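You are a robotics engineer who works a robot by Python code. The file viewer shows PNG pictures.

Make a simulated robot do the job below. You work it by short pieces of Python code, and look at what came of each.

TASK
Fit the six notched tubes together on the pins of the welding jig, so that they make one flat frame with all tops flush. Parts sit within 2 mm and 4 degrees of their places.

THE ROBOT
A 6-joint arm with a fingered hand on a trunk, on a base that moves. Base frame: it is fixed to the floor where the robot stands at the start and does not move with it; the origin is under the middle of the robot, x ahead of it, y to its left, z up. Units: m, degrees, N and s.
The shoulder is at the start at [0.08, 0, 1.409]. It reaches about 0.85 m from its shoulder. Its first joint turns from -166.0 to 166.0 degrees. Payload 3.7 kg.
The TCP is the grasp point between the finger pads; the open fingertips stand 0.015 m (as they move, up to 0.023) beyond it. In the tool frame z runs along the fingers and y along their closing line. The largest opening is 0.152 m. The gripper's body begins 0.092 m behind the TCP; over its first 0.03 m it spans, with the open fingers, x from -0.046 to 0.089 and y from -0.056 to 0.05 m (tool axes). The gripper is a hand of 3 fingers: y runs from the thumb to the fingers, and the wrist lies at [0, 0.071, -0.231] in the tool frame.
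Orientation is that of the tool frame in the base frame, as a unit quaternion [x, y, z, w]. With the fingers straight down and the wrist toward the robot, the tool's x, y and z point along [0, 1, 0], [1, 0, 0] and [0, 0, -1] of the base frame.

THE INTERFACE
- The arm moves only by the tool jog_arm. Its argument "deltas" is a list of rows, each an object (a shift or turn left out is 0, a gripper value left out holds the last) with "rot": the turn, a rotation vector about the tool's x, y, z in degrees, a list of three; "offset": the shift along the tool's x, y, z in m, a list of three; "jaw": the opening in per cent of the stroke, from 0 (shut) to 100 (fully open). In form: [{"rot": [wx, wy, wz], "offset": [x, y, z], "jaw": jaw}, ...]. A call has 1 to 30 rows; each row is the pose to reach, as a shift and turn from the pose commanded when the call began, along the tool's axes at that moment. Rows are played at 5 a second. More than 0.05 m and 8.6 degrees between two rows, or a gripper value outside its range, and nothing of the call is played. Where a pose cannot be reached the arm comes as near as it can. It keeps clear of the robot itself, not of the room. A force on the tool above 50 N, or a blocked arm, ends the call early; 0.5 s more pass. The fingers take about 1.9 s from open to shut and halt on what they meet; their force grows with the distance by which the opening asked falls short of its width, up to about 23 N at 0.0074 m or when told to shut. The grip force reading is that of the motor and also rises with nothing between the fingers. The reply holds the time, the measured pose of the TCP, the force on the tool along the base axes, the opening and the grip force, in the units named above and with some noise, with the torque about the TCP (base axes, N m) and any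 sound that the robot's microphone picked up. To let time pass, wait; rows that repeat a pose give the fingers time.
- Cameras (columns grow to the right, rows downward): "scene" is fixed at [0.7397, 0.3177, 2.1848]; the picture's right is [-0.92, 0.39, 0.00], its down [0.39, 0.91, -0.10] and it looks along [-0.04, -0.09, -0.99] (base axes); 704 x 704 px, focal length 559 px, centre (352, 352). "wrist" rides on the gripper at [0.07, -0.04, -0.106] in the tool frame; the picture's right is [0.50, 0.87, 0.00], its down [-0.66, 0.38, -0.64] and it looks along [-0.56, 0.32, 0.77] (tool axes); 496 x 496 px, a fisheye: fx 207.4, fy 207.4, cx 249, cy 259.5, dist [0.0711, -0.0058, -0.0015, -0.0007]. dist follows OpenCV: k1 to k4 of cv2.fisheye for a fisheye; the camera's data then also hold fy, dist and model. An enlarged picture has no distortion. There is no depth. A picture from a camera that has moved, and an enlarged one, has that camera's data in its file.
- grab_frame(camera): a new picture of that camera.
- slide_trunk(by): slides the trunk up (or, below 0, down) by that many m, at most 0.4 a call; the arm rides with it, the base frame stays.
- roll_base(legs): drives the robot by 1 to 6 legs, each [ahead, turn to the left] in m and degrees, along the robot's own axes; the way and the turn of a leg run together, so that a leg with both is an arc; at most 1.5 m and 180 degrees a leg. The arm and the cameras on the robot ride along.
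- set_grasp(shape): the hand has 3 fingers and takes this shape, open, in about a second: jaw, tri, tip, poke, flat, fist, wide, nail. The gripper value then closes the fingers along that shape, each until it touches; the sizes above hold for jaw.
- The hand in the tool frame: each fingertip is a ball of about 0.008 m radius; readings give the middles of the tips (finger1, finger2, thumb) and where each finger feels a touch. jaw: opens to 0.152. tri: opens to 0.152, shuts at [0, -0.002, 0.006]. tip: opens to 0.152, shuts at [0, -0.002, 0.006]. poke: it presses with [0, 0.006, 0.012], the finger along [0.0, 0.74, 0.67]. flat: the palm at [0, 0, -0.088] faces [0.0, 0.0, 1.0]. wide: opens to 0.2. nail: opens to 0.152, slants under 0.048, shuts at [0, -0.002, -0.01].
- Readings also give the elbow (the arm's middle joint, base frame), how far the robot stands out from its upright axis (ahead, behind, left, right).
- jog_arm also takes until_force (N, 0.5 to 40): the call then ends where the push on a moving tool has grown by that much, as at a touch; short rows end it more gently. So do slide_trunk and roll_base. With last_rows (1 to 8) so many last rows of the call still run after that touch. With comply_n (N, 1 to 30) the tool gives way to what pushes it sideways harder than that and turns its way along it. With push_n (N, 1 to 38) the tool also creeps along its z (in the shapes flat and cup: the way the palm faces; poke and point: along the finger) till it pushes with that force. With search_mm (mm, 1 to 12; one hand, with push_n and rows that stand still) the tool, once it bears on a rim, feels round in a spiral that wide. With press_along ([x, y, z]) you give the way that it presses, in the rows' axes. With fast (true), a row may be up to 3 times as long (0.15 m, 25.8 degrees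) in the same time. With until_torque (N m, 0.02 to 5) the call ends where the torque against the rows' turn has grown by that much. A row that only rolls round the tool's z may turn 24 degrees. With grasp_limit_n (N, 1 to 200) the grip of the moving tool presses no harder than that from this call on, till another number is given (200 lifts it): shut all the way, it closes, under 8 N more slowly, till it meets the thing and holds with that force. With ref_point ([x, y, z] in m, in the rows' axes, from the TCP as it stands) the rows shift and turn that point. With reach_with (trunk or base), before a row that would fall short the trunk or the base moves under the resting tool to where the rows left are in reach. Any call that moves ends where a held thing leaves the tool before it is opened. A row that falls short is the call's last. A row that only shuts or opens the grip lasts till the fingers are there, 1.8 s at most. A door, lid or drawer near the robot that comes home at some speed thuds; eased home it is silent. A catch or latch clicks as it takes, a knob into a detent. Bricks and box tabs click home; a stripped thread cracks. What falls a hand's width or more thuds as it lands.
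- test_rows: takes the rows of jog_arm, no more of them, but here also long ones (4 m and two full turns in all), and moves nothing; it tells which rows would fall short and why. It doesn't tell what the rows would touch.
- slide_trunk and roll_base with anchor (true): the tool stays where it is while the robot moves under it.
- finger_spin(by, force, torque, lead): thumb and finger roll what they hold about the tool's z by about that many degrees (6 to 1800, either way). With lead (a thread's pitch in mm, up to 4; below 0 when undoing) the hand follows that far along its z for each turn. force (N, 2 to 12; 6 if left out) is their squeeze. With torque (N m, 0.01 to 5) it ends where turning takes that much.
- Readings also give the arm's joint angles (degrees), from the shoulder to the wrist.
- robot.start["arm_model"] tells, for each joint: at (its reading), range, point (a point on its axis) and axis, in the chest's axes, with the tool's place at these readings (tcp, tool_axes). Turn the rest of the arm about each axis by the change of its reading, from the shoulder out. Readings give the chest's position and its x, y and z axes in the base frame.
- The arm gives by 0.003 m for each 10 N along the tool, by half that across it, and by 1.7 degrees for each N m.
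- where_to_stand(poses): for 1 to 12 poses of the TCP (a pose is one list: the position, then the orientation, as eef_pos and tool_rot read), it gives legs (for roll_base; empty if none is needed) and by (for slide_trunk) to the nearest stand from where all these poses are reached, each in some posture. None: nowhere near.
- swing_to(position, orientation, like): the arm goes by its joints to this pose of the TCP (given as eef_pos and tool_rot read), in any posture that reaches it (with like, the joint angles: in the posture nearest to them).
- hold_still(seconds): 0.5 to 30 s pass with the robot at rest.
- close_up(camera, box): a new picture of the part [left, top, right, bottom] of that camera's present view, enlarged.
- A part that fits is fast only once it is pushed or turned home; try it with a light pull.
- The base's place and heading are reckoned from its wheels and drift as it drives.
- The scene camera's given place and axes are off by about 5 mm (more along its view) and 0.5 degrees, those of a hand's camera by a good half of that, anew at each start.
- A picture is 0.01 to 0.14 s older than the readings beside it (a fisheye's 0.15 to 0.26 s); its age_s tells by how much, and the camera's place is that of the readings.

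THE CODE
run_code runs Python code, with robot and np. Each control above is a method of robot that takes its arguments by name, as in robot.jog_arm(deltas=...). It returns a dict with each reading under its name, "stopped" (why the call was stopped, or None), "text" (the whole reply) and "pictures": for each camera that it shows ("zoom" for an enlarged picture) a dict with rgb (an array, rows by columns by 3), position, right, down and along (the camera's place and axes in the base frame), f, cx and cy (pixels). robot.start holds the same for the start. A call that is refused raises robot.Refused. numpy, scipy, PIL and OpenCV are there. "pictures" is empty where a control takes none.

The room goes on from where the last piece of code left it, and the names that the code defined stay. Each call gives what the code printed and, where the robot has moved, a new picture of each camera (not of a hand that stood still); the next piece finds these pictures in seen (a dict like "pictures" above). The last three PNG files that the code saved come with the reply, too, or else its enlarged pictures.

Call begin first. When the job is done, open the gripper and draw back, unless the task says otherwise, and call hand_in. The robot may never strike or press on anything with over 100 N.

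Request:
begin()

```text
The code runs in /workdir/runs/start0.
time_s: 0.0
eef_pos: [0.3601, 0.4795, 1.0674]
tool_rot: [0.707, 0.707, -0.001, 0.0]
contact_force: [-0.4, 0.0, -0.5]
wrist_torque: [-0.01, 0.02, 0.02]
finger_gap: 0.1518
grasp_force: 0.0
shape: jaw
fingertips: [[0.073, 0.042, 0.0062], [-0.0728, 0.0426, 0.0055], [0.0001, -0.0838, 0.0059]]
joint angles: [-53.7, 68.7, 0.0, 24.7, 34.9, -115.2, 62.8]
elbow: [0.2743, 0.2638, 1.3166]
trunk travel left (down, up): [-0.769, 0.071]
robot x, y, heading: [-0.0006, 0.0016, 0.1]
stands out: [0.492, 0.268, 0.575, 0.304]
chest position: [0.0, 0.0002, 1.4096]
chest axes: [[1.0, 0.0, 0.0], [0.0, 1.0, -0.0002], [0.0, 0.0002, 1.0]]
at 0 s; pictures: scene, wrist
```

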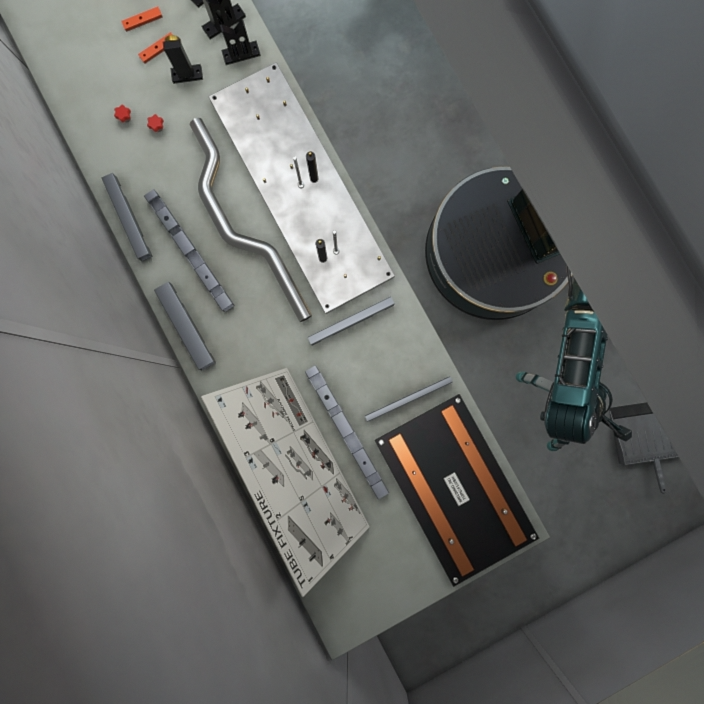

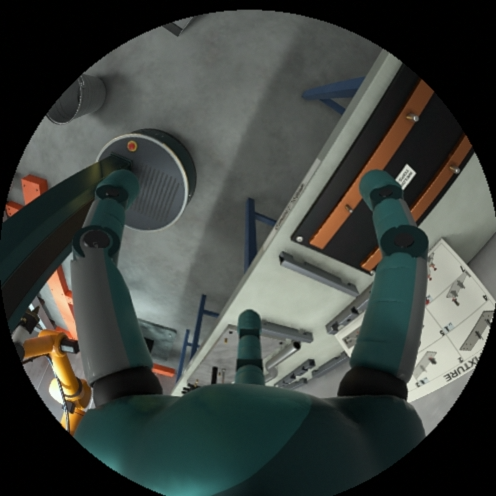

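```python
import json
print({k:(v if k!='pictures' else None) for k,v in robot.start.items()})
for k,p in robot.start['pictures'].items():
    print(k,{a:b for a,b in p.items() if a!='rgb'})
from PIL import Image
def zoom(cam,box,name=None):
    r=robot.close_up(camera=cam,box=box)
    p=r['pictures']['zoom']
    if name: Image.fromarray(p['rgb']).save(name)
    return p
z1=zoom('scene',[360,380,560,600],'z1.png')
z2=zoom('scene',[280,280,480,520],'z2.png')
z3=zoom('scene',[80,160,280,380],'z3.png')
print({a:b for a,b in z1.items() if a!='rgb'}, z1['rgb'].shape)
```

```text
{'stopped': None, 'text': 'time_s: 0.0\neef_pos: [0.3601, 0.4795, 1.0674]\ntool_rot: [0.707, 0.707, -0.001, 0.0]\ncontact_force: [-0.4, 0.0, -0.5]\nwrist_torque: [-0.01, 0.02, 0.02]\nfinger_gap: 0.1518\ngrasp_force: 0.0\nshape: jaw\nfingertips: [[0.073, 0.042, 0.0062], [-0.0728, 0.0426, 0.0055], [0.0001, -0.0838, 0.0059]]\njoint angles: [-53.7, 68.7, 0.0, 24.7, 34.9, -115.2, 62.8]\nelbow: [0.2743, 0.2638, 1.3166]\ntrunk travel left (down, up): [-0.769, 0.071]\nrobot x, y, heading: [-0.0006, 0.0016, 0.1]\nstands out: [0.492, 0.268, 0.575, 0.304]\nchest position: [0.0, 0.0002, 1.4096]\nchest axes: [[1.0, 0.0, 0.0], [0.0, 1.0, -0.0002], [0.0, 0.0002, 1.0]]', 'time_s': 0.0, 'eef_pos': [0.3601, 0.4795, 1.0674], 'tool_rot': [0.707, 0.707, -0.001, 0.0], 'contact_force': [-0.4, 0.0, -0.5], 'wrist_torque': [-0.01, 0.02, 0.02], 'finger_gap': 0.1518, 'grasp_force': 0.0, 'shape': 'jaw', 'fingertips': [[0.073, 0.042, 0.0062], [-0.0728, 0.0426, 0.0055], [0.0001, -0.0838, 0.0059]], 'joint angles': [-53.7, 68.7, 0.0, 24.7, 34.9, -115.2, 62.8], 'elbow': [0.2743, 0.2638, 1.3166], 'trunk travel left (down, up)': [-0.769, 0.071], 'robot x, y, heading': [-0.0006, 0.0016, 0.1], 'stands out': [0.492, 0.268, 0.575, 0.304],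 'chest position': [0.0, 0.0002, 1.4096], 'chest axes': [[1.0, 0.0, 0.0], [0.0, 1.0, -0.0002], [0.0, 0.0002, 1.0]], 'pictures': None, 'arm_model': {'at': [-53.74, 68.69, 0.0, 24.75, 34.94, -115.17, 62.8], 'range': [[-164.0, 164.0], [-66.0, 124.0], [0.0, 0.0], [2.0, 147.0], [-164.0, 164.0], [-115.0, 55.0], [-172.0, 172.0]], 'point': [[0.08, -0.0003, 0.0983], [0.08, -0.0003, 0.0001], [0.1364, 0.0767, -0.0371], [0.2756, 0.2664, -0.0913], [0.3262, 0.3355, -0.1213], [0.4313, 0.4788, -0.1106], [0.3863, 0.4788, -0.1642]], 'axis': [[0.0, 0.0002, -1.0], [0.8064, -0.5914, -0.0001], [0.0, 0.0, 0.0], [0.8064, -0.5914, -0.0001], [0.5903, 0.8049, 0.06], [0.6813, -0.457, -0.5718], [-0.6428, 0.0002, -0.766]], 'slides': [False, False, False, False, False, False, False], 'tcp': [0.3606, 0.4788, -0.3411], 'tool_axes': [[0.0, 1.0, 0.0003], [1.0, 0.0, 0.0], [0.0, 0.0003, -1.0]]}}
scene {'position': array([0.7397, 0.3177, 2.1848]), 'right': array([-0.9194,  0.3932,  0.    ]), 'down': array([ 0.3912,  0.9147, -0.1018]), 'along': array([-0.04  , -0.0936, -0.9948]), 'f': 558.8, 'cx': 352.0, 'cy': 352.0, 'age_s': 0.037}
wrist {'position': array([0.3208, 0.5498, 1.1739]), 'right': array([0.867 , 0.4983, 0.0009]), 'down': array([ 0.3809, -0.6639,  0.6435]), 'along': array([ 0.3212, -0.5576, -0.7655]), 'f': 207.4, 'cx': 249.0, 'cy': 259.5, 'fy': 207.4, 'dist': array([ 0.0711, -0.0058, -0.0015, -0.0007]), 'model': 'fisheye', 'age_s': 0.224}
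{'position': array([0.7397, 0.3177, 2.1848]), 'right': array([-0.9194,  0.3932,  0.    ]), 'down': array([ 0.3912,  0.9147, -0.1018]), 'along': array([-0.04  , -0.0936, -0.9948]), 'f': 1788.1, 'cx': 6.4, 'cy': -89.6, 'age_s': 0.037} (704, 704, 3)
at 0 s; pictures: z1.png, z2.png, z3.png
```

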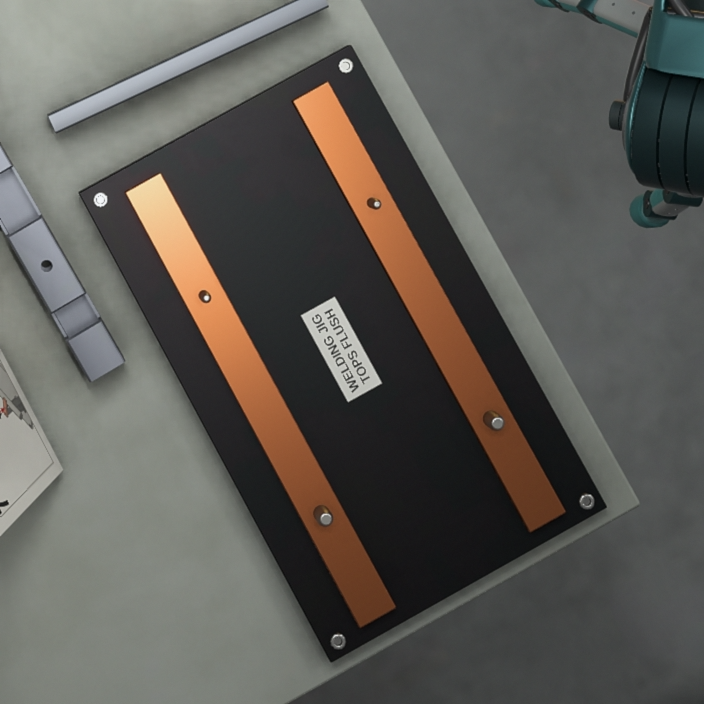

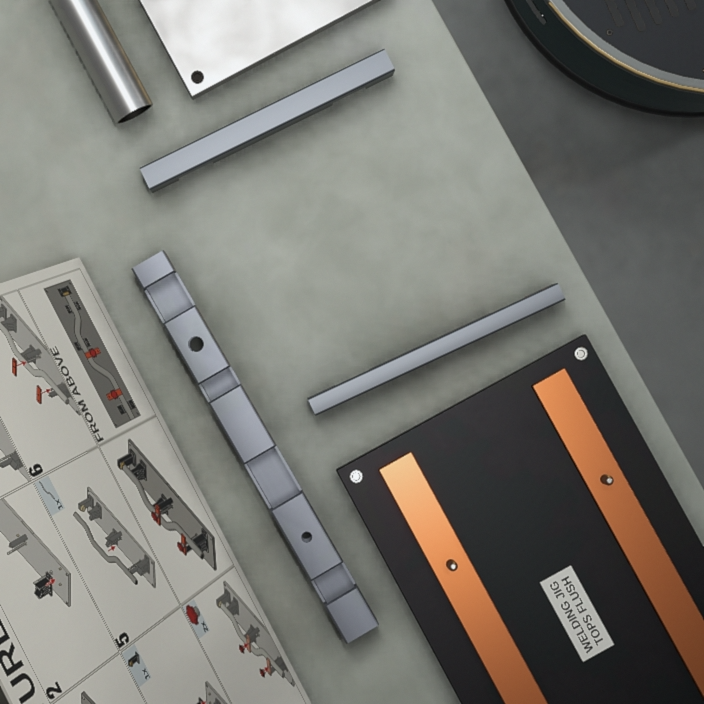

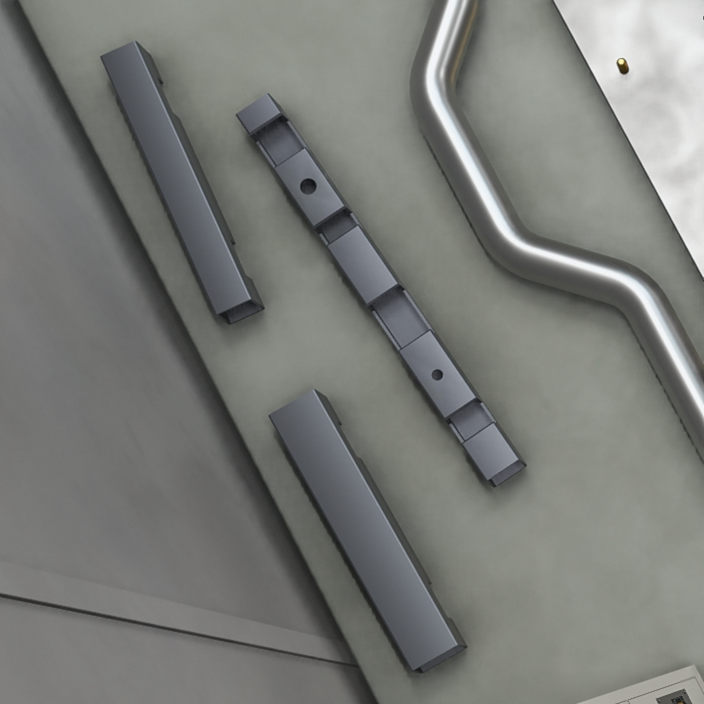

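```python
z1=zoom('scene',[290,360,410,510],'z1.png')
z2=zoom('scene',[120,180,260,320],'z2.png')
z3=zoom('scene',[190,360,400,600],'z3.png')
```

```text
at 0 s; pictures: z1.png, z2.png, z3.png
```

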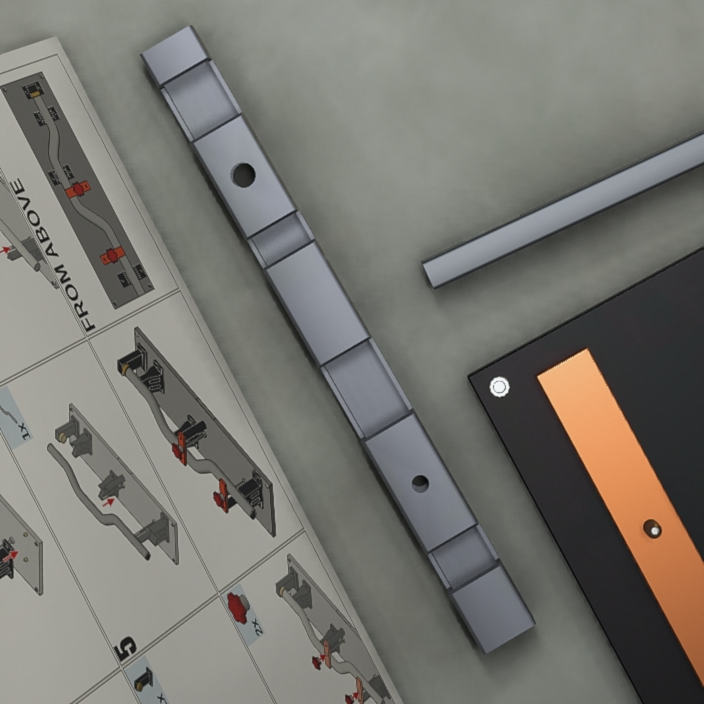

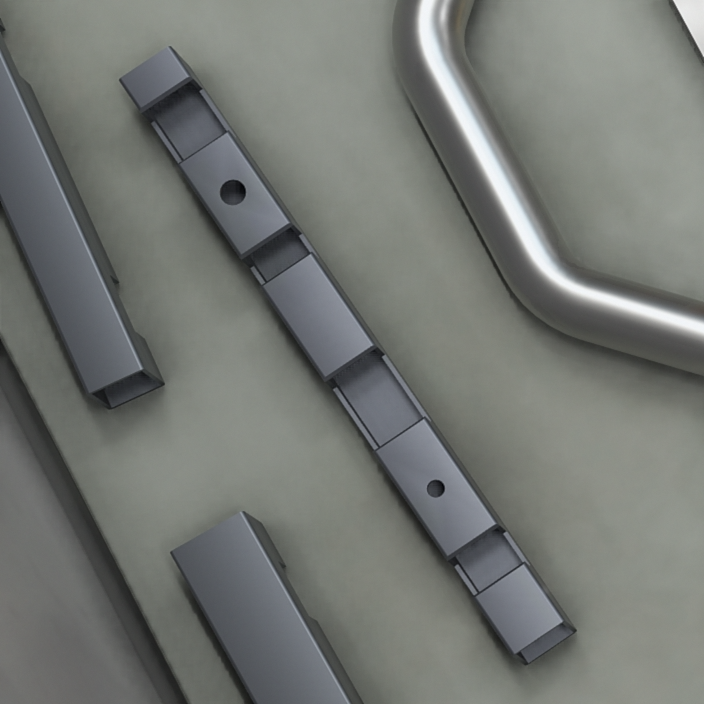

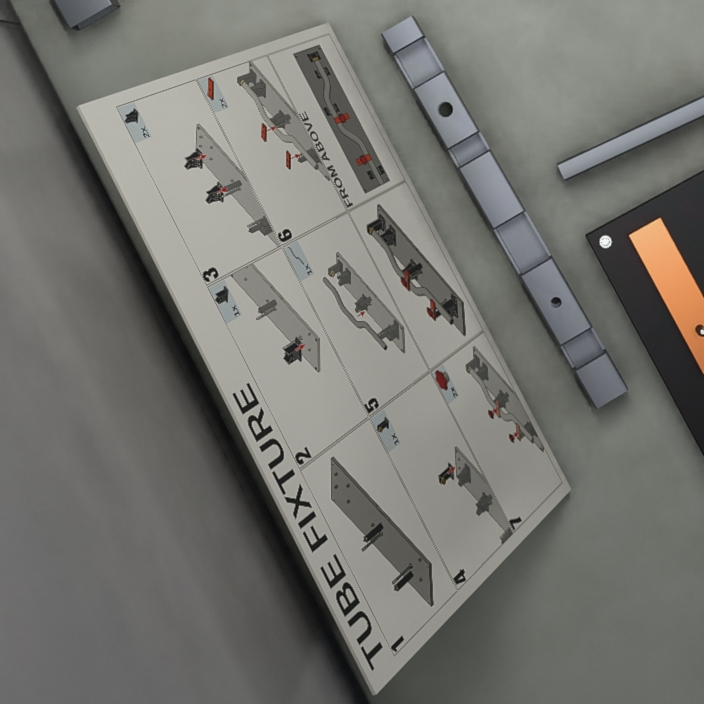

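```python
import cv2
from scipy.spatial.transform import Rotation as Rot
np.set_printoptions(precision=4,suppress=True,linewidth=150)
def ray(p,u,v):
    if p.get('model')=='fisheye':
        K=np.array([[p['f'],0,p['cx']],[0,p['fy'],p['cy']],[0,0,1.]])
        xd=np.array([(u-p['cx'])/p['f'],(v-p['cy'])/p['fy']]);td=np.linalg.norm(xd);k=p['dist'];t=td
        for _ in range(20):
            f=t*(1+k[0]*t**2+k[1]*t**4+k[2]*t**6+k[3]*t**8)-td
            t-=f/(1+3*k[0]*t**2+5*k[1]*t**4+7*k[2]*t**6+9*k[3]*t**8)
        c=np.array([*(xd/max(td,1e-9)*np.sin(t)),np.cos(t)])
    else:
        c=np.array([(u-p['cx'])/p['f'],(v-p['cy'])/p['f'],1.])
    d=c[0]*np.array(p['right'])+c[1]*np.array(p['down'])+c[2]*np.array(p['along'])
    return np.array(p['position']),d/np.linalg.norm(d)
def onz(p,u,v,z):
    o,d=ray(p,u,v);return o+d*(z-o[2])/d[2]
def proj(p,X):
    X=np.atleast_2d(X)-np.array(p['position'])
    c=X@np.array([p['right'],p['down'],p['along']]).T
    if p.get('model')=='fisheye':
        r=np.hypot(c[:,0],c[:,1]);t=np.arctan2(r,c[:,2]);k=p['dist']
        td=t*(1+k[0]*t**2+k[1]*t**4+k[2]*t**6+k[3]*t**8)
        return np.c_[p['cx']+p['f']*td*c[:,0]/np.maximum(r,1e-9),p['cy']+p['fy']*td*c[:,1]/np.maximum(r,1e-9)]
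    return np.c_[p['cx']+p['f']*c[:,0]/c[:,2],p['cy']+p['f']*c[:,1]/c[:,2]]
def tri(obs):
    A=np.zeros((3,3));b=np.zeros(3);rs=[]
    for p,u,v in obs:
        o,d=ray(p,u,v);M=np.eye(3)-np.outer(d,d);A+=M;b+=M@o;rs.append((o,M))
    X=np.linalg.solve(A,b)
    return X,[round(float(np.linalg.norm(M@(X-o))),4) for o,M in rs]
S0=robot.start['pictures']['scene'];W0=robot.start['pictures']['wrist']
zj=zoom('scene',[360,380,560,600])
w1=zoom('wrist',[270,60,490,290],'z1.png')
print({a:b for a,b in w1.items() if a!='rgb'}, w1['rgb'].shape)
print(tri([(zj,346,66),(W0,300,239)]))
print(tri([(zj,376,204),(W0,349,208)]))
print(tri([(zj,497,423),(W0,415,118)]))
```

```text
{'position': array([0.3208, 0.5498, 1.1739]), 'right': array([0.867 , 0.4983, 0.0009]), 'down': array([ 0.3809, -0.6639,  0.6435]), 'along': array([ 0.3212, -0.5576, -0.7655]), 'f': 207.8, 'cx': 50.1, 'cy': 445.6, 'age_s': 0.224} (496, 496, 3)
(array([0.5058, 0.4045, 0.86  ]), [0.008, 0.008])
(array([0.5283, 0.5043, 0.8799]), [0.009, 0.009])
(array([0.5103, 0.675 , 0.895 ]), [0.009, 0.009])
at 0 s; pictures: z1.png
```

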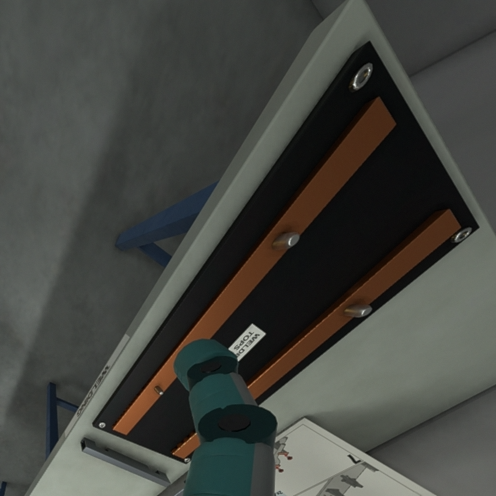

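```python
pts={'railA_big':(327,397),'railA_small':(368,463),'railA_e1':(313,368),'railA_e2':(382,496),
'railB_big':(166,218),'railB_small':(207,277),'railB_e1':(150,193),'railB_e2':(228,306),
'c1a':(310,341),'c1b':(392,301),'c2a':(366,417),'c2b':(451,380),'c3a':(108,175),'c3b':(143,257),'c4a':(161,285),'c4b':(205,365),
'pinS1':(467,444),'pinS2':(414,473),'pinL1':(505,512),'pinL2':(451,541)}
for k,(u,v) in pts.items(): print(k,onz(S0,u,v,0.88))
for k,(u,v) in {'tab1':(550,537),'tab2':(333,659),'tab3':(255,0),'tab4':(0,15),'sheet1':(288,368),'sheet2':(370,527),'sheet3':(202,395),'sheet4':(303,596)}.items(): print(k,onz(S0,u,v,0.85))
print(robot.start['arm_model'])
```

```text
railA_big [0.7822 0.2689 0.88  ]
railA_small [0.7543 0.4454 0.88  ]
railA_e1 [0.786  0.1937 0.88  ]
railA_e2 [0.7543 0.5263 0.88  ]
railB_big [ 0.9713 -0.2791  0.88  ]
railB_small [ 0.9339 -0.1057  0.88  ]
railB_e1 [ 0.9843 -0.3524  0.88  ]
railB_e2 [ 0.9141 -0.0211  0.88  ]
c1a [0.7678 0.1322 0.88  ]
c1b [0.5523 0.1205 0.88  ]
c2a [0.717  0.3471 0.88  ]
c2b [0.5005 0.3463 0.88  ]
c3a [ 1.0617 -0.4347  0.88  ]
c3b [ 1.0565 -0.2111  0.88  ]
c4a [ 1.0416 -0.1307  0.88  ]
c4b [1.0157 0.0877 0.88  ]
pinS1 [0.5271 0.4956 0.88  ]
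pinS2 [0.6662 0.5077 0.88  ]
pinL1 [0.5107 0.6694 0.88  ]
pinL2 [0.6502 0.6796 0.88  ]
tab1 [0.4331 0.7701 0.85  ]
tab2 [1.0016 0.8202 0.85  ]
tab3 [ 0.5578 -0.7408  0.85  ]
tab4 [ 1.1733 -0.9592  0.85  ]
sheet1 [0.842  0.1673 0.85  ]
sheet2 [0.8085 0.5849 0.85  ]
sheet3 [1.0551 0.1463 0.85  ]
sheet4 [1.0113 0.6662 0.85  ]
{'at': [-53.74, 68.69, 0.0, 24.75, 34.94, -115.17, 62.8], 'range': [[-164.0, 164.0], [-66.0, 124.0], [0.0, 0.0], [2.0, 147.0], [-164.0, 164.0], [-115.0, 55.0], [-172.0, 172.0]], 'point': [[0.08, -0.0003, 0.0983], [0.08, -0.0003, 0.0001], [0.1364, 0.0767, -0.0371], [0.2756, 0.2664, -0.0913], [0.3262, 0.3355, -0.1213], [0.4313, 0.4788, -0.1106], [0.3863, 0.4788, -0.1642]], 'axis': [[0.0, 0.0002, -1.0], [0.8064, -0.5914, -0.0001], [0.0, 0.0, 0.0], [0.8064, -0.5914, -0.0001], [0.5903, 0.8049, 0.06], [0.6813, -0.457, -0.5718], [-0.6428, 0.0002, -0.766]], 'slides': [False, False, False, False, False, False, False], 'tcp': [0.3606, 0.4788, -0.3411], 'tool_axes': [[0.0, 1.0, 0.0003], [1.0, 0.0, 0.0], [0.0, 0.0003, -1.0]]}
at 0 s; pictures: none, as the robot has not moved
```

```python
AM=robot.start['arm_model']
q_at=np.array(AM['at']);JP=np.array(AM['point']);JA=np.array(AM['axis']);JR=np.array(AM['range'])
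R_at=np.array(AM['tool_axes']).T;p_at=np.array(AM['tcp'])
IDX=[0,1,3,4,5,6]
def fk(q,links=False):
    R=np.eye(3);t=np.zeros(3);P=[]
    for i in IDX:
        P.append(R@JP[i]+t)
        Ri=Rot.from_rotvec(JA[i]/np.linalg.norm(JA[i])*np.radians(q[i]-q_at[i])).as_matrix()
        t=R@(JP[i]-Ri@JP[i])+t;R=R@Ri
    if links: return R@p_at+t,R@R_at,np.array(P)
    return R@p_at+t,R@R_at
from scipy.optimize import least_squares
def ik(p,R,q0):
    def f(x):
        q=np.zeros(7);q[IDX]=x;pp,RR=fk(q)
        return np.r_[(pp-p),0.2*Rot.from_matrix(RR@R.T).as_rotvec()]
    x0=np.clip(np.array(q0,float)[IDX],JR[IDX,0]+.01,JR[IDX,1]-.01)
    s=least_squares(f,x0,bounds=(JR[IDX,0],JR[IDX,1]),x_scale=30,max_nfev=60)
    q=np.zeros(7);q[IDX]=s.x
    return q,np.linalg.norm(s.fun)
def Rdown(yaw):
    # tool y points at heading yaw (deg) in base frame, z down
    y=np.array([np.cos(np.radians(yaw)),np.sin(np.radians(yaw)),0]);z=np.array([0,0,-1.]);return np.c_[np.cross(y,z),y,z]
print(Rdown(0))
print(fk(np.zeros(7),True))
for dz in [-0.53,-0.40,-0.3]:
  for r in [0.35,0.45,0.55,0.65,0.72]:
    out=[]
    for yaw in range(0,360,30):
        best=None
        for q0 in [[0,60,0,40,0,-80,0],[0,60,0,40,0,-80,150],[0,60,0,40,0,-80,-150],[0,50,0,60,150,40,0],[0,50,0,60,-150,40,0]]:
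            q,e=ik(np.array([r,0,dz]),Rdown(yaw),q0)
            if e<1e-3: best=q;break
        out.append('X' if best is not None else '.')
    print(dz,r,''.join(out))
```

```text
[[-0.  1.  0.]
 [ 1.  0.  0.]
 [ 0.  0. -1.]]
(array([ 0.1738, -0.0001, -0.825 ]), array([[-0.0001,  0.7661,  0.6427],
       [ 1.    , -0.0001,  0.0003],
       [ 0.0003,  0.6427, -0.7661]]), array([[ 0.08  , -0.0003,  0.0983],
       [ 0.08  , -0.0003,  0.0001],
       [ 0.115 , -0.0002, -0.3412],
       [ 0.0799, -0.0002, -0.4249],
       [ 0.0799, -0.0001, -0.603 ],
       [ 0.0798, -0.0001, -0.673 ]]))
-0.53 0.35 ...XXX.XXX..
-0.53 0.45 ...XXX.XXX..
-0.53 0.55 ..XXXX.XXXX.
-0.53 0.65 .....X.X....
-0.53 0.72 ............
-0.4 0.35 .....X.X....
-0.4 0.45 ....XX.XX...
-0.4 0.55 ....XX.XX...
-0.4 0.65 ...XXX.XXX..
-0.4 0.72 .....X.X....
-0.3 0.35 ............
-0.3 0.45 ............
-0.3 0.55 ....XX.XX...
-0.3 0.65 ...XXX.XXX..
-0.3 0.72 .....X.X....
at 0 s; pictures: none, as the robot has not moved
```

```python
a=zoom('wrist',[150,170,330,400],'z1.png')
b=zoom('wrist',[0,80,220,330],'z2.png')
c=zoom('scene',[400,0,704,500],'z3.png')
for nm,(u,v) in {'leg2foot':(250,199),'leg3foot':(203,296),'leg1foot':(304,96)}.items(): print(nm,onz(W0,u,v,0.0))
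```

```text
leg2foot [0.5805 0.1121 0.    ]
leg3foot [ 0.6698 -0.8767  0.    ]
leg1foot [0.5187 0.7613 0.    ]
at 0 s; pictures: z1.png, z2.png, z3.png
```

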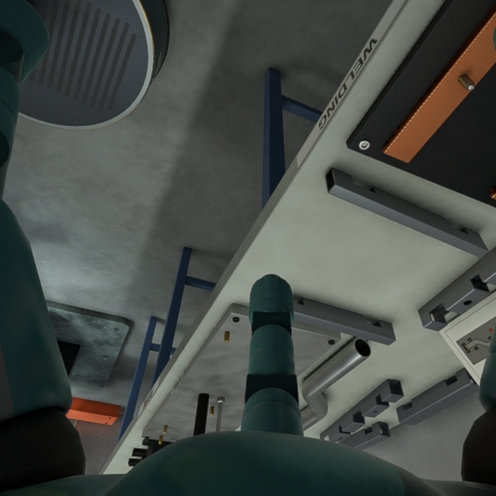

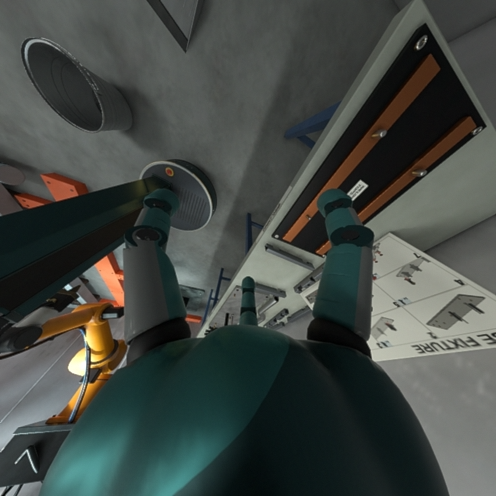

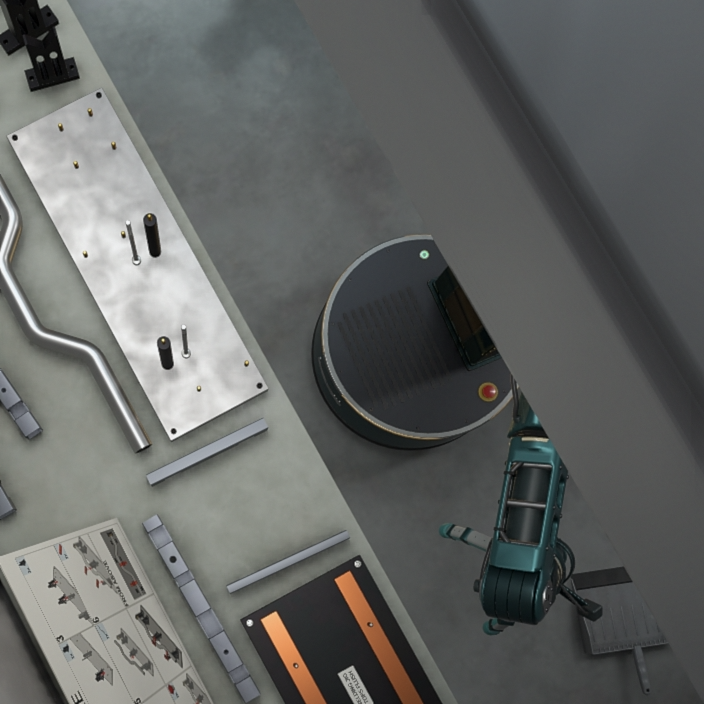

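```python
p0,R0,P0=fk(np.zeros(7),True)
w_tool=R0.T@(P0[4]-p0)
U=P0[2]-P0[1];F=P0[4]-P0[2];L1=np.hypot(U[0],U[2]);L2=np.hypot(F[0],F[2])
aU=np.arctan2(U[0],-U[2]);aF=np.arctan2(F[0],-F[2])
def Ry_(a): return Rot.from_rotvec([0,-a,0]).as_matrix()
def aik(p,R):
    # p in chest axes; returns list of solutions
    W=p+R@w_tool-np.array([0.08,0,0]);az=np.arctan2(W[1],W[0]);r=np.hypot(W[0],W[1]);d=np.hypot(r,W[2])
    c=(d*d-L1*L1-L2*L2)/(2*L1*L2)
    if abs(c)>1: return []
    b=np.arccos(c);a1=np.arctan2(r,-W[2])-np.arctan2(L2*np.sin(b),L1+L2*np.cos(b))
    q2=a1-aU;q4=a1+b-aF-q2
    R3=Rot.from_rotvec([0,0,az]).as_matrix()@Ry_(q2+q4)
    M=R3.T@R@R0.T
    e=Rot.from_matrix(M).as_euler('ZYZ')
    out=[]
    for a,bb,cc in [e,(e[0]+np.pi,-e[1],e[2]+np.pi)]:
        w=lambda x:(np.degrees(x)+180)%360-180
        out.append(np.array([-np.degrees(az),np.degrees(q2),0,np.degrees(q4),w(-a),w(-bb),w(-cc)]))
    return out
print(w_tool,aik(p_at,R_at),q_at)
def margin(q): return min(min(q[i]-JR[i,0],JR[i,1]-q[i]) for i in IDX)
def bestm(p,R):
    s=aik(p,R)
    if not s: return -99,None
    m=[min(margin(q),q[3]-25) for q in s];i=int(np.argmax(m));return m[i],s[i]
for dz in [-0.60,-0.53,-0.45,-0.38,-0.3]:
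  print('dz',dz,'   rel yaw',' '.join('%4d'%y for y in range(0,181,15)))
  for r in [0.3,0.35,0.4,0.45,0.5,0.55,0.6,0.65]:
    print('   r from shoulder',r,' '.join('%4d'%bestm(np.array([r+.08,0,dz]),Rdown(y))[0] for y in range(0,181,15)))
for nm,(u,v) in {'dustpan1':(612,408),'dustpan2':(620,463),'dust3':(663,493)}.items(): print(nm,onz(S0,u,v,0.0))
print('bin',onz(W0,98,92,0))
```

```text
[ 0.      0.0707 -0.2305] [array([ -53.7307,   68.4785,    0.    ,   25.2692,   35.0148, -115.4369,   62.9775]), array([ -53.7307,   68.4785,    0.    ,   25.2692, -144.9852,  115.4369, -117.0225])] [ -53.74   68.69    0.     24.75   34.94 -115.17   62.8 ]
dz -0.6    rel yaw    0   15   30   45   60   75   90  105  120  135  150  165  180
   r from shoulder 0.3  -12  -12   -9   -5    0    7   15   24   34   44   37   16   -7
   r from shoulder 0.35   -7   -6   -4    0    4   10   18   27   36   45   35   15   -7
   r from shoulder 0.4    4    4    5    7   10   16   22   30   39   48   35   15   -7
   r from shoulder 0.45  -99  -99  -99  -99  -99    5   18   27   35   40   36   15   -7
   r from shoulder 0.5  -99  -99  -99  -99  -99  -99  -99  -99    9   20   26   17   -7
   r from shoulder 0.55  -99  -99  -99  -99  -99  -99  -99  -99  -99  -99  -99  -99   -7
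   r from shoulder 0.6  -99  -99  -99  -99  -99  -99  -99  -99  -99  -99  -99  -99  -99
   r from shoulder 0.65  -99  -99  -99  -99  -99  -99  -99  -99  -99  -99  -99  -99  -99
dz -0.53    rel yaw    0   15   30   45   60   75   90  105  120  135  150  165  180
   r from shoulder 0.3  -28  -27  -23  -18  -11   -4    4   13   22   31   29   12   -7
   r from shoulder 0.35  -23  -22  -19  -14   -8   -1    6   15   24   33   28   11   -7
   r from shoulder 0.4  -16  -16  -13   -9   -3    2   10   18   27   35   28   10   -7
   r from shoulder 0.45   -2   -2   -1    0    3    9   15   23   31   39   29   11   -7
   r from shoulder 0.5  -99  -99  -99  -99  -99    2   18   28   36   42   30   12   -7
   r from shoulder 0.55  -99  -99  -99  -99  -99  -99  -99  -99    8   19   26   14   -7
   r from shoulder 0.6  -99  -99  -99  -99  -99  -99  -99  -99  -99  -99  -99  -99  -99
   r from shoulder 0.65  -99  -99  -99  -99  -99  -99  -99  -99  -99  -99  -99  -99  -99
dz -0.45    rel yaw    0   15   30   45   60   75   90  105  120  135  150  165  180
   r from shoulder 0.3  -44  -42  -38  -31  -24  -16   -8    0    8   16   16    7   -7
   r from shoulder 0.35  -40  -38  -34  -28  -20  -13   -5    2   10   18   21    7   -7
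   r from shoulder 0.4  -33  -32  -28  -23  -16   -9   -1    6   14   21   21    7   -7
   r from shoulder 0.45  -24  -23  -20  -16  -10   -3    3   11   18   25   22    7   -7
   r from shoulder 0.5  -99  -99   -3   -4   -1    3   10   17   24   30   24    8   -7
   r from shoulder 0.55  -99  -99  -99  -99  -99  -99   10   23   31   37   26    9   -7
   r from shoulder 0.6  -99  -99  -99  -99  -99  -99  -99  -99  -99   12   21   11   -7
   r from shoulder 0.65  -99  -99  -99  -99  -99  -99  -99  -99  -99  -99  -99  -99  -99
dz -0.38    rel yaw    0   15   30   45   60   75   90  105  120  135  150  165  180
   r from shoulder 0.3  -58  -54  -47  -40  -32  -24  -17  -10   -4    1    6    3   -7
   r from shoulder 0.35  -53  -50  -44  -36  -29  -21  -14   -7    0    5    9    3   -7
   r from shoulder 0.4  -46  -44  -39  -32  -25  -17  -10   -3    3    9   13    4   -7
   r from shoulder 0.45  -37  -36  -32  -26  -19  -12   -5    1    8   13   17    5   -7
   r from shoulder 0.5  -23  -23  -21  -17  -12   -6    0    7   13   19   19    5   -7
   r from shoulder 0.55  -99  -99  -99  -99  -99    5    9   15   21   26   21    7   -7
   r from shoulder 0.6  -99  -99  -99  -99  -99  -99  -99    0   18   27   25    8   -7
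   r from shoulder 0.65  -99  -99  -99  -99  -99  -99  -99  -99  -99  -99  -99    5   -7
dz -0.3    rel yaw    0   15   30   45   60   75   90  105  120  135  150  165  180
   r from shoulder 0.3  -56  -53  -48  -41  -35  -29  -24  -20  -16  -14  -12  -11  -11
   r from shoulder 0.35  -63  -56  -49  -41  -34  -27  -21  -16  -12   -9   -7   -5   -7
   r from shoulder 0.4  -59  -54  -47  -39  -31  -24  -18  -12   -7   -3   -1    0   -7
   r from shoulder 0.45  -49  -47  -41  -34  -27  -20  -13   -7   -2    1    4    2   -7
   r from shoulder 0.5  -37  -35  -32  -27  -21  -14   -7   -1    3    8   11    3   -7
   r from shoulder 0.55  -99  -99  -99   -8   -9   -5    0    5   11   15   17    4   -7
   r from shoulder 0.6  -99  -99  -99  -99  -99  -99  -99   16   21   25   20    6   -7
   r from shoulder 0.65  -99  -99  -99  -99  -99  -99  -99  -99  -99   -4   12    9   -7
dustpan1 [-0.192   0.7112  0.    ]
dustpan2 [-0.1283  0.9132  0.    ]
dust3 [-0.2301  1.08    0.    ]
bin [-0.5045  0.3239  0.    ]
at 0 s; pictures: none, as the robot has not moved
```

```python
last=dict(robot.start)
def upd(r):
    global last
    if 'eef_pos' in r: last=r
    return r
def pose(r=None):
    r=r or last
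    return np.array(r['eef_pos'],float),Rot.from_quat(r['tool_rot']).as_matrix()
def brief(r=None):
    r=r or last
    p,R=pose(r)
    print('p',p,'yaw %.2f'%np.degrees(np.arctan2(R[1,1],R[0,1])),'z',R[:,2],'F',r['contact_force'],'T',r['wrist_torque'],'gap',r['finger_gap'],'gf',r['grasp_force'],'stop',r['stopped'])
    print('   q',r['joint angles'],'base',r['robot x, y, heading'],'chest z',r['chest position'][2],'t',r['time_s'])
def rows_for(poses,jaw=None):
    p,R=pose();rows=[]
    for pp,RR in poses:
        d={'offset':(R.T@(pp-p)).tolist(),'rot':np.degrees(Rot.from_matrix(R.T@RR).as_rotvec()).tolist()}
        if jaw is not None: d['jaw']=jaw
        rows.append(d)
    return rows
def run_path(poses,jaw=None,**kw):
    r=None
    for i in range(0,len(poses),30):
        r=upd(robot.jog_arm(deltas=rows_for(poses[i:i+30],jaw),**kw))
        if r['stopped']: print('STOPPED',r['stopped']);break
    return r
def interp(p1,R1,p2,R2,step=0.03,ast=6,ease=True):
    rv=Rot.from_matrix(R2@R1.T).as_rotvec()
    n=max(1,int(np.ceil(max(np.linalg.norm(p2-p1)/step,np.degrees(np.linalg.norm(rv))/ast))))
    ts=np.arange(1,n+1)/n
    if ease and n>=2:
        w=np.r_[0.35,0.7,np.ones(n-1),0.7,0.35];ts=np.cumsum(w)/w.sum()
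    return [(p1+(p2-p1)*t,Rot.from_rotvec(rv*t).as_matrix()@R1) for t in ts]
def chest(r=None):
    r=r or last
    return np.array(r['chest position'],float),np.array(r['chest axes'],float).T
def check(poses,cz=None):
    c,C=chest()
    if cz is not None: c=np.array([c[0],c[1],cz])
    return [int(bestm(C.T@(p-c),C.T@R)[0]) for p,R in poses]
def goto(p=None,R=None,jaw=None,step=0.03,ast=6,**kw):
    p1,R1=pose()
    p=p1 if p is None else np.array(p,float);R=R1 if R is None else R
    return run_path(interp(p1,R1,p,R,step,ast),jaw,**kw)
def jpath(q2,da=5):
    q1=np.array(last['joint angles'],float);q2=np.array(q2,float);c,C=chest()
    n=int(np.ceil(np.abs(q2-q1).sum()/da));out=[]
    fine=[fk(q1+(q2-q1)*t) for t in np.linspace(0,1,400)]
    cur=fine[0]
    for k,(p,R) in enumerate(fine):
        if np.linalg.norm(p-cur[0])>0.03 or np.degrees(np.linalg.norm(Rot.from_matrix(R@cur[1].T).as_rotvec()))>6 or k==399:
            out.append((C@p+c,C@R));cur=(p,R)
    return out
def grab(cam):
    return robot.grab_frame(camera=cam)['pictures'][cam]
def save(p,name): Image.fromarray(p['rgb']).save(name)
q=np.array(last['joint angles'],float)
for q5 in [-40,-80,-120,100,140]:
  for q7 in [0,60,-60]:
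    q2=q.copy();q2[4]=q5;q2[5]=-105;q2[6]=q7
    p,R=fk(q2);print(q5,q7,p+[0,0,1.41],'cam',R@np.array([-.56,.32,.77]))
```

```text
-40 0 [0.5814 0.4233 1.1186] cam [ 1.0034  0.0307 -0.0346]
-40 60 [0.5964 0.3515 1.1775] cam [ 0.6096 -0.7325  0.3173]
-40 -60 [0.4995 0.4304 1.073 ] cam [ 0.5372  0.5557 -0.6415]
-80 0 [0.6423 0.3682 1.2598] cam [0.8728 0.088  0.4893]
-80 60 [0.6143 0.3264 1.3393] cam [ 0.2459 -0.5035  0.8336]
-80 -60 [0.5972 0.3509 1.1792] cam [ 0.8649  0.2982 -0.4146]
-120 0 [0.6138 0.3773 1.4204] cam [0.504  0.3358 0.8013]
-120 60 [0.5434 0.368  1.482 ] cam [-0.291  -0.118   0.9541]
-120 -60 [0.614  0.3266 1.3412] cam [0.9888 0.1747 0.0265]
100 0 [0.2604 0.6426 1.3426] cam [-0.1453  0.9025 -0.4163]
100 60 [0.2347 0.6112 1.2578] cam [-0.4945  0.165  -0.8586]
100 -60 [0.2519 0.5869 1.4179] cam [-0.0064  0.8707  0.5008]
140 0 [0.3212 0.5875 1.4838] cam [-0.2759  0.9598  0.1076]
140 60 [0.2526 0.5862 1.4196] cam [-0.8582  0.3941 -0.3422]
140 -60 [0.3495 0.5074 1.5241] cam [0.3213 0.6133 0.7277]
at 0 s; pictures: none, as the robot has not moved
```

```python
q2=q.copy();q2[4]=135;q2[5]=-100;q2[6]=130
p,R=fk(q2);print(p+[0,0,1.41],'cam',R@np.array([-.56,.32,.77]),R[:,2])
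ps=jpath(q2);print(len(ps),check(ps))
print(robot.test_rows(deltas=rows_for(ps[:30]))['text'])
run_path(ps);brief()
```

```text
[0.2106 0.5123 1.3896] cam [-0.8103 -0.5917 -0.0467] [-0.9934  0.0511  0.1024]
17 [0, 0, 0, 0, 0, 0, 0, 0, 0, 0, 0, 0, 0, 0, 0, 0, 0]
every row is in reach
fingertips at the last pose, as now bent (base frame): [[0.201, 0.568, 1.327], [0.199, 0.429, 1.373], [0.214, 0.538, 1.469]]
p [0.2105 0.5101 1.3889] yaw -109.84 z [-0.9936  0.0534  0.0997] F [-0.7, 0.1, 0.9] T [-0.01, -0.01, -0.04] gap 0.1518 gf 0.1 stop None
   q [-53.5, 67.1, 0.0, 28.8, 135.1, -98.4, 131.6] base [-0.0006, 0.0016, 0.1] chest z 1.4096 t 3.9
at 4 s; pictures: scene, wrist
```

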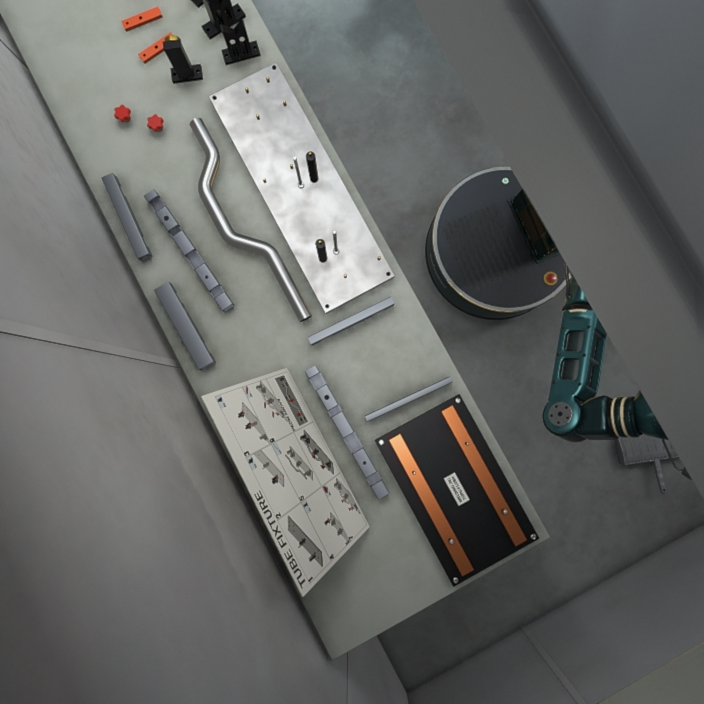

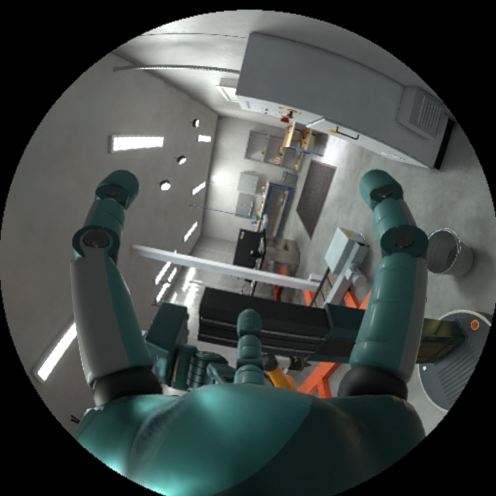

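```python
W1=seen['wrist']
a=zoom('wrist',[100,220,330,420],'z1.png')
b=zoom('wrist',[0,230,190,420],'z2.png')
for nm,(u,v) in {'lampA':(75,325),'lampB':(40,378),'mount top':(150,330),'col top':(203,290),'col':(325,310)}.items(): print(nm,ray(W1,u,v))
```

```text
lampA (array([0.3226, 0.5834, 1.3951]), array([-0.3144, -0.7396,  0.595 ]))
lampB (array([0.3226, 0.5834, 1.3951]), array([-0.0604, -0.7757,  0.6282]))
mount top (array([0.3226, 0.5834, 1.3951]), array([-0.4573, -0.8311,  0.3165]))
col top (array([0.3226, 0.5834, 1.3951]), array([-0.6763, -0.7253,  0.1287]))
col (array([0.3226, 0.5834, 1.3951]), array([-0.6263, -0.6426, -0.4414]))
at 4 s; pictures: z1.png, z2.png
```

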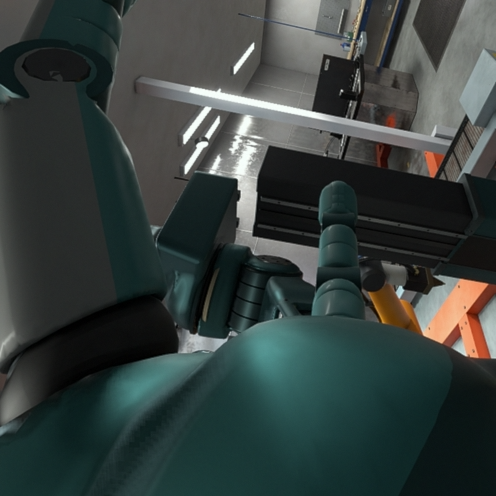

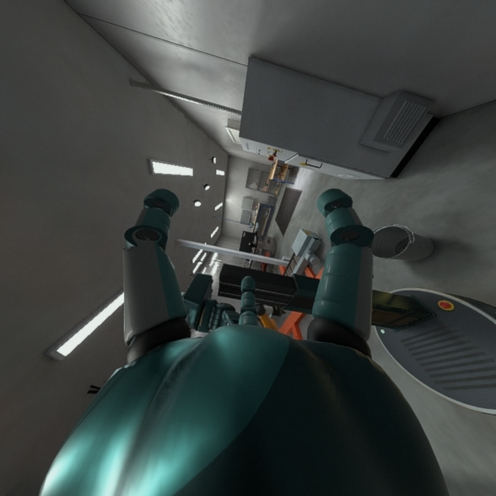

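```python
upd(robot.slide_trunk(by=0.065));brief()
c,C=chest()
az=-55
pt=np.array([0.08+0.42*np.cos(np.radians(az)),0.42*np.sin(np.radians(az)),-0.42])
m,qt=bestm(pt,Rdown(az+145));print(m,qt)
ps=jpath(qt);print(len(ps),check(ps),min(p[2] for p,R in ps))
print(np.array([p for p,R in ps])[::4])
```

```text
p [0.2095 0.5095 1.4523] yaw -109.65 z [-0.9937  0.0542  0.0985] F [0.8, 0.4, -0.4] T [0.01, 0.04, 0.0] gap 0.1518 gf 0.0 stop None
   q [-53.5, 66.9, 0.0, 28.6, 135.1, -98.7, 131.3] base [-0.0006, 0.0016, 0.1] chest z 1.4757 t 5.2
21.226753860029575 [  48.6151   16.9079    0.      109.4587  -25.1905  -93.7732 -147.7491]
53 [5, 6, 8, 9, 10, 12, 13, 15, 16, 17, 17, 17, 17, 17, 17, 17, 17, 17, 17, 17, 18, 18, 18, 18, 18, 18, 18, 18, 18, 18, 19, 19, 19, 19, 19, 19, 19, 19, 19, 20, 20, 20, 20, 20, 20, 20, 20, 20, 20, 21, 21, 21, 21] 1.0532790729179713
[[ 0.2235  0.5152  1.438 ]
 [ 0.2888  0.5294  1.3773]
 [ 0.3732  0.5247  1.3244]
 [ 0.4648  0.4959  1.2838]
 [ 0.5505  0.4439  1.2563]
 [ 0.6198  0.3745  1.2393]
 [ 0.6721  0.2835  1.2259]
 [ 0.6949  0.1887  1.2104]
 [ 0.6916  0.0912  1.1853]
 [ 0.6604 -0.0168  1.146 ]
 [ 0.603  -0.1219  1.1039]
 [ 0.5201 -0.2193  1.0704]
 [ 0.4236 -0.2942  1.0546]
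 [ 0.3216 -0.344   1.0558]]
at 5 s; pictures: scene, wrist
```

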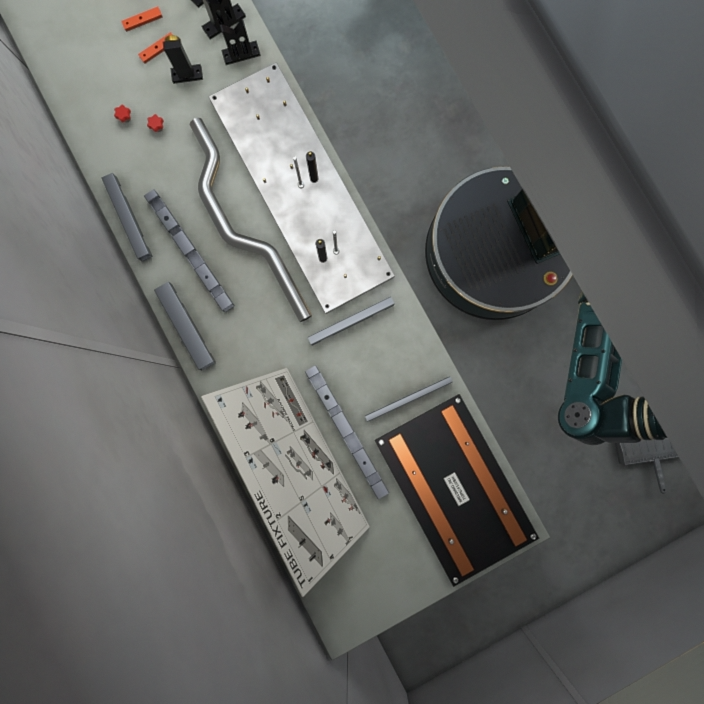

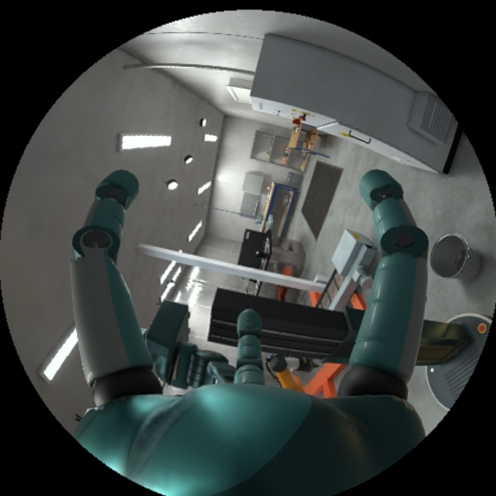

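```python
run_path(ps);brief()
if not last['stopped']:
    upd(robot.roll_base(legs=[[0,51.2],[0.357,0],[0,43.4]]));brief()
```

```text
p [ 0.3188 -0.343   1.055 ] yaw 89.66 z [-0.002  0.002 -1.   ] F [-0.8, 0.4, -0.4] T [0.02, 0.01, -0.01] gap 0.1518 gf 0.1 stop None
   q [48.6, 16.8, 0.0, 109.7, -25.4, -94.1, -147.6] base [-0.0006, 0.0016, 0.1] chest z 1.4752 t 16.9
p [0.5168 0.6432 1.0552] yaw -172.78 z [ 0. -0. -1.] F [0.6, -1.0, 0.6] T [0.01, 0.04, 0.02] gap 0.1518 gf 0.0 stop None
   q [48.5, 16.6, 0.0, 109.9, -25.5, -94.0, -147.9] base [0.2227, 0.2845, 97.2] chest z 1.4759 t 23.6
at 24 s; pictures: scene, wrist
```

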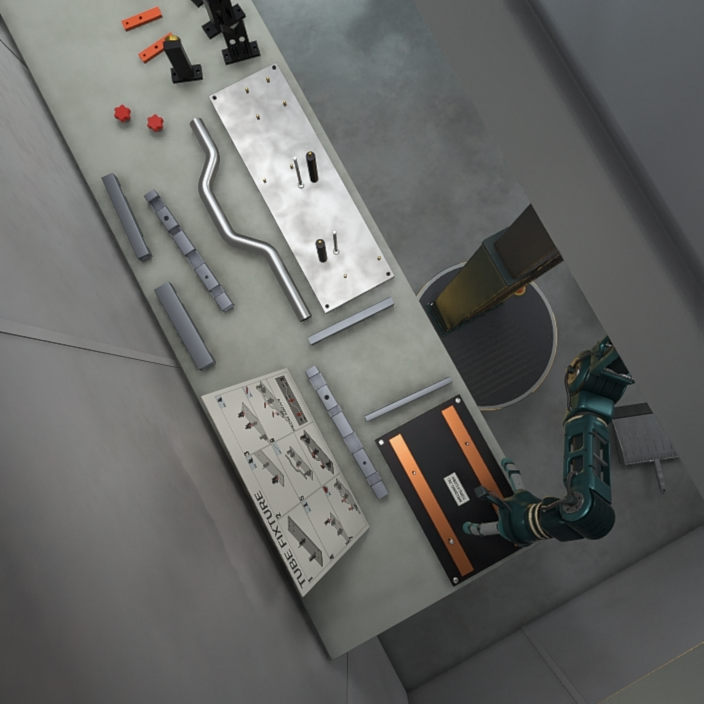

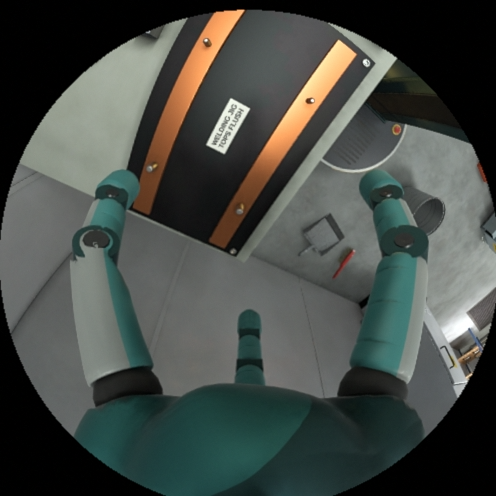

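```python
W=seen['wrist']
for i in range(4):
    r=robot.grab_frame(camera='wrist');p=r['pictures']['wrist'];print(p['position'],p['along'],p['right'],r.get('eef_pos'),r.get('tool_rot'))
print(r['text'])
a=zoom('wrist',[120,135,190,205],'z1.png');print({k:v for k,v in a.items() if k!='rgb'})
b=zoom('wrist',[275,65,345,135],'z2.png');print(b['f'])
c=zoom('wrist',[120,20,390,270],'z3.png');print(c['f'])
```

```text
[0.5671 0.5794 1.1622] [-0.3896  0.5083 -0.7681] [-0.7954 -0.6061  0.0025] None None
[0.5671 0.5794 1.1622] [-0.3896  0.5083 -0.7681] [-0.7954 -0.6061  0.0025] None None
[0.5671 0.5794 1.1622] [-0.3896  0.5083 -0.7681] [-0.7954 -0.6061  0.0025] None None
[0.5671 0.5794 1.1622] [-0.3896  0.5083 -0.7681] [-0.7954 -0.6061  0.0025] None None
taken
{'position': array([0.5671, 0.5794, 1.1622]), 'right': array([-0.7954, -0.6061,  0.0025]), 'down': array([-0.4643,  0.6119,  0.6404]), 'along': array([-0.3896,  0.5083, -0.7681]), 'f': 1020.6, 'cx': 798.0, 'cy': 772.7, 'age_s': 0.238}
724.4
115.6
at 24 s; pictures: z1.png, z2.png, z3.png
```

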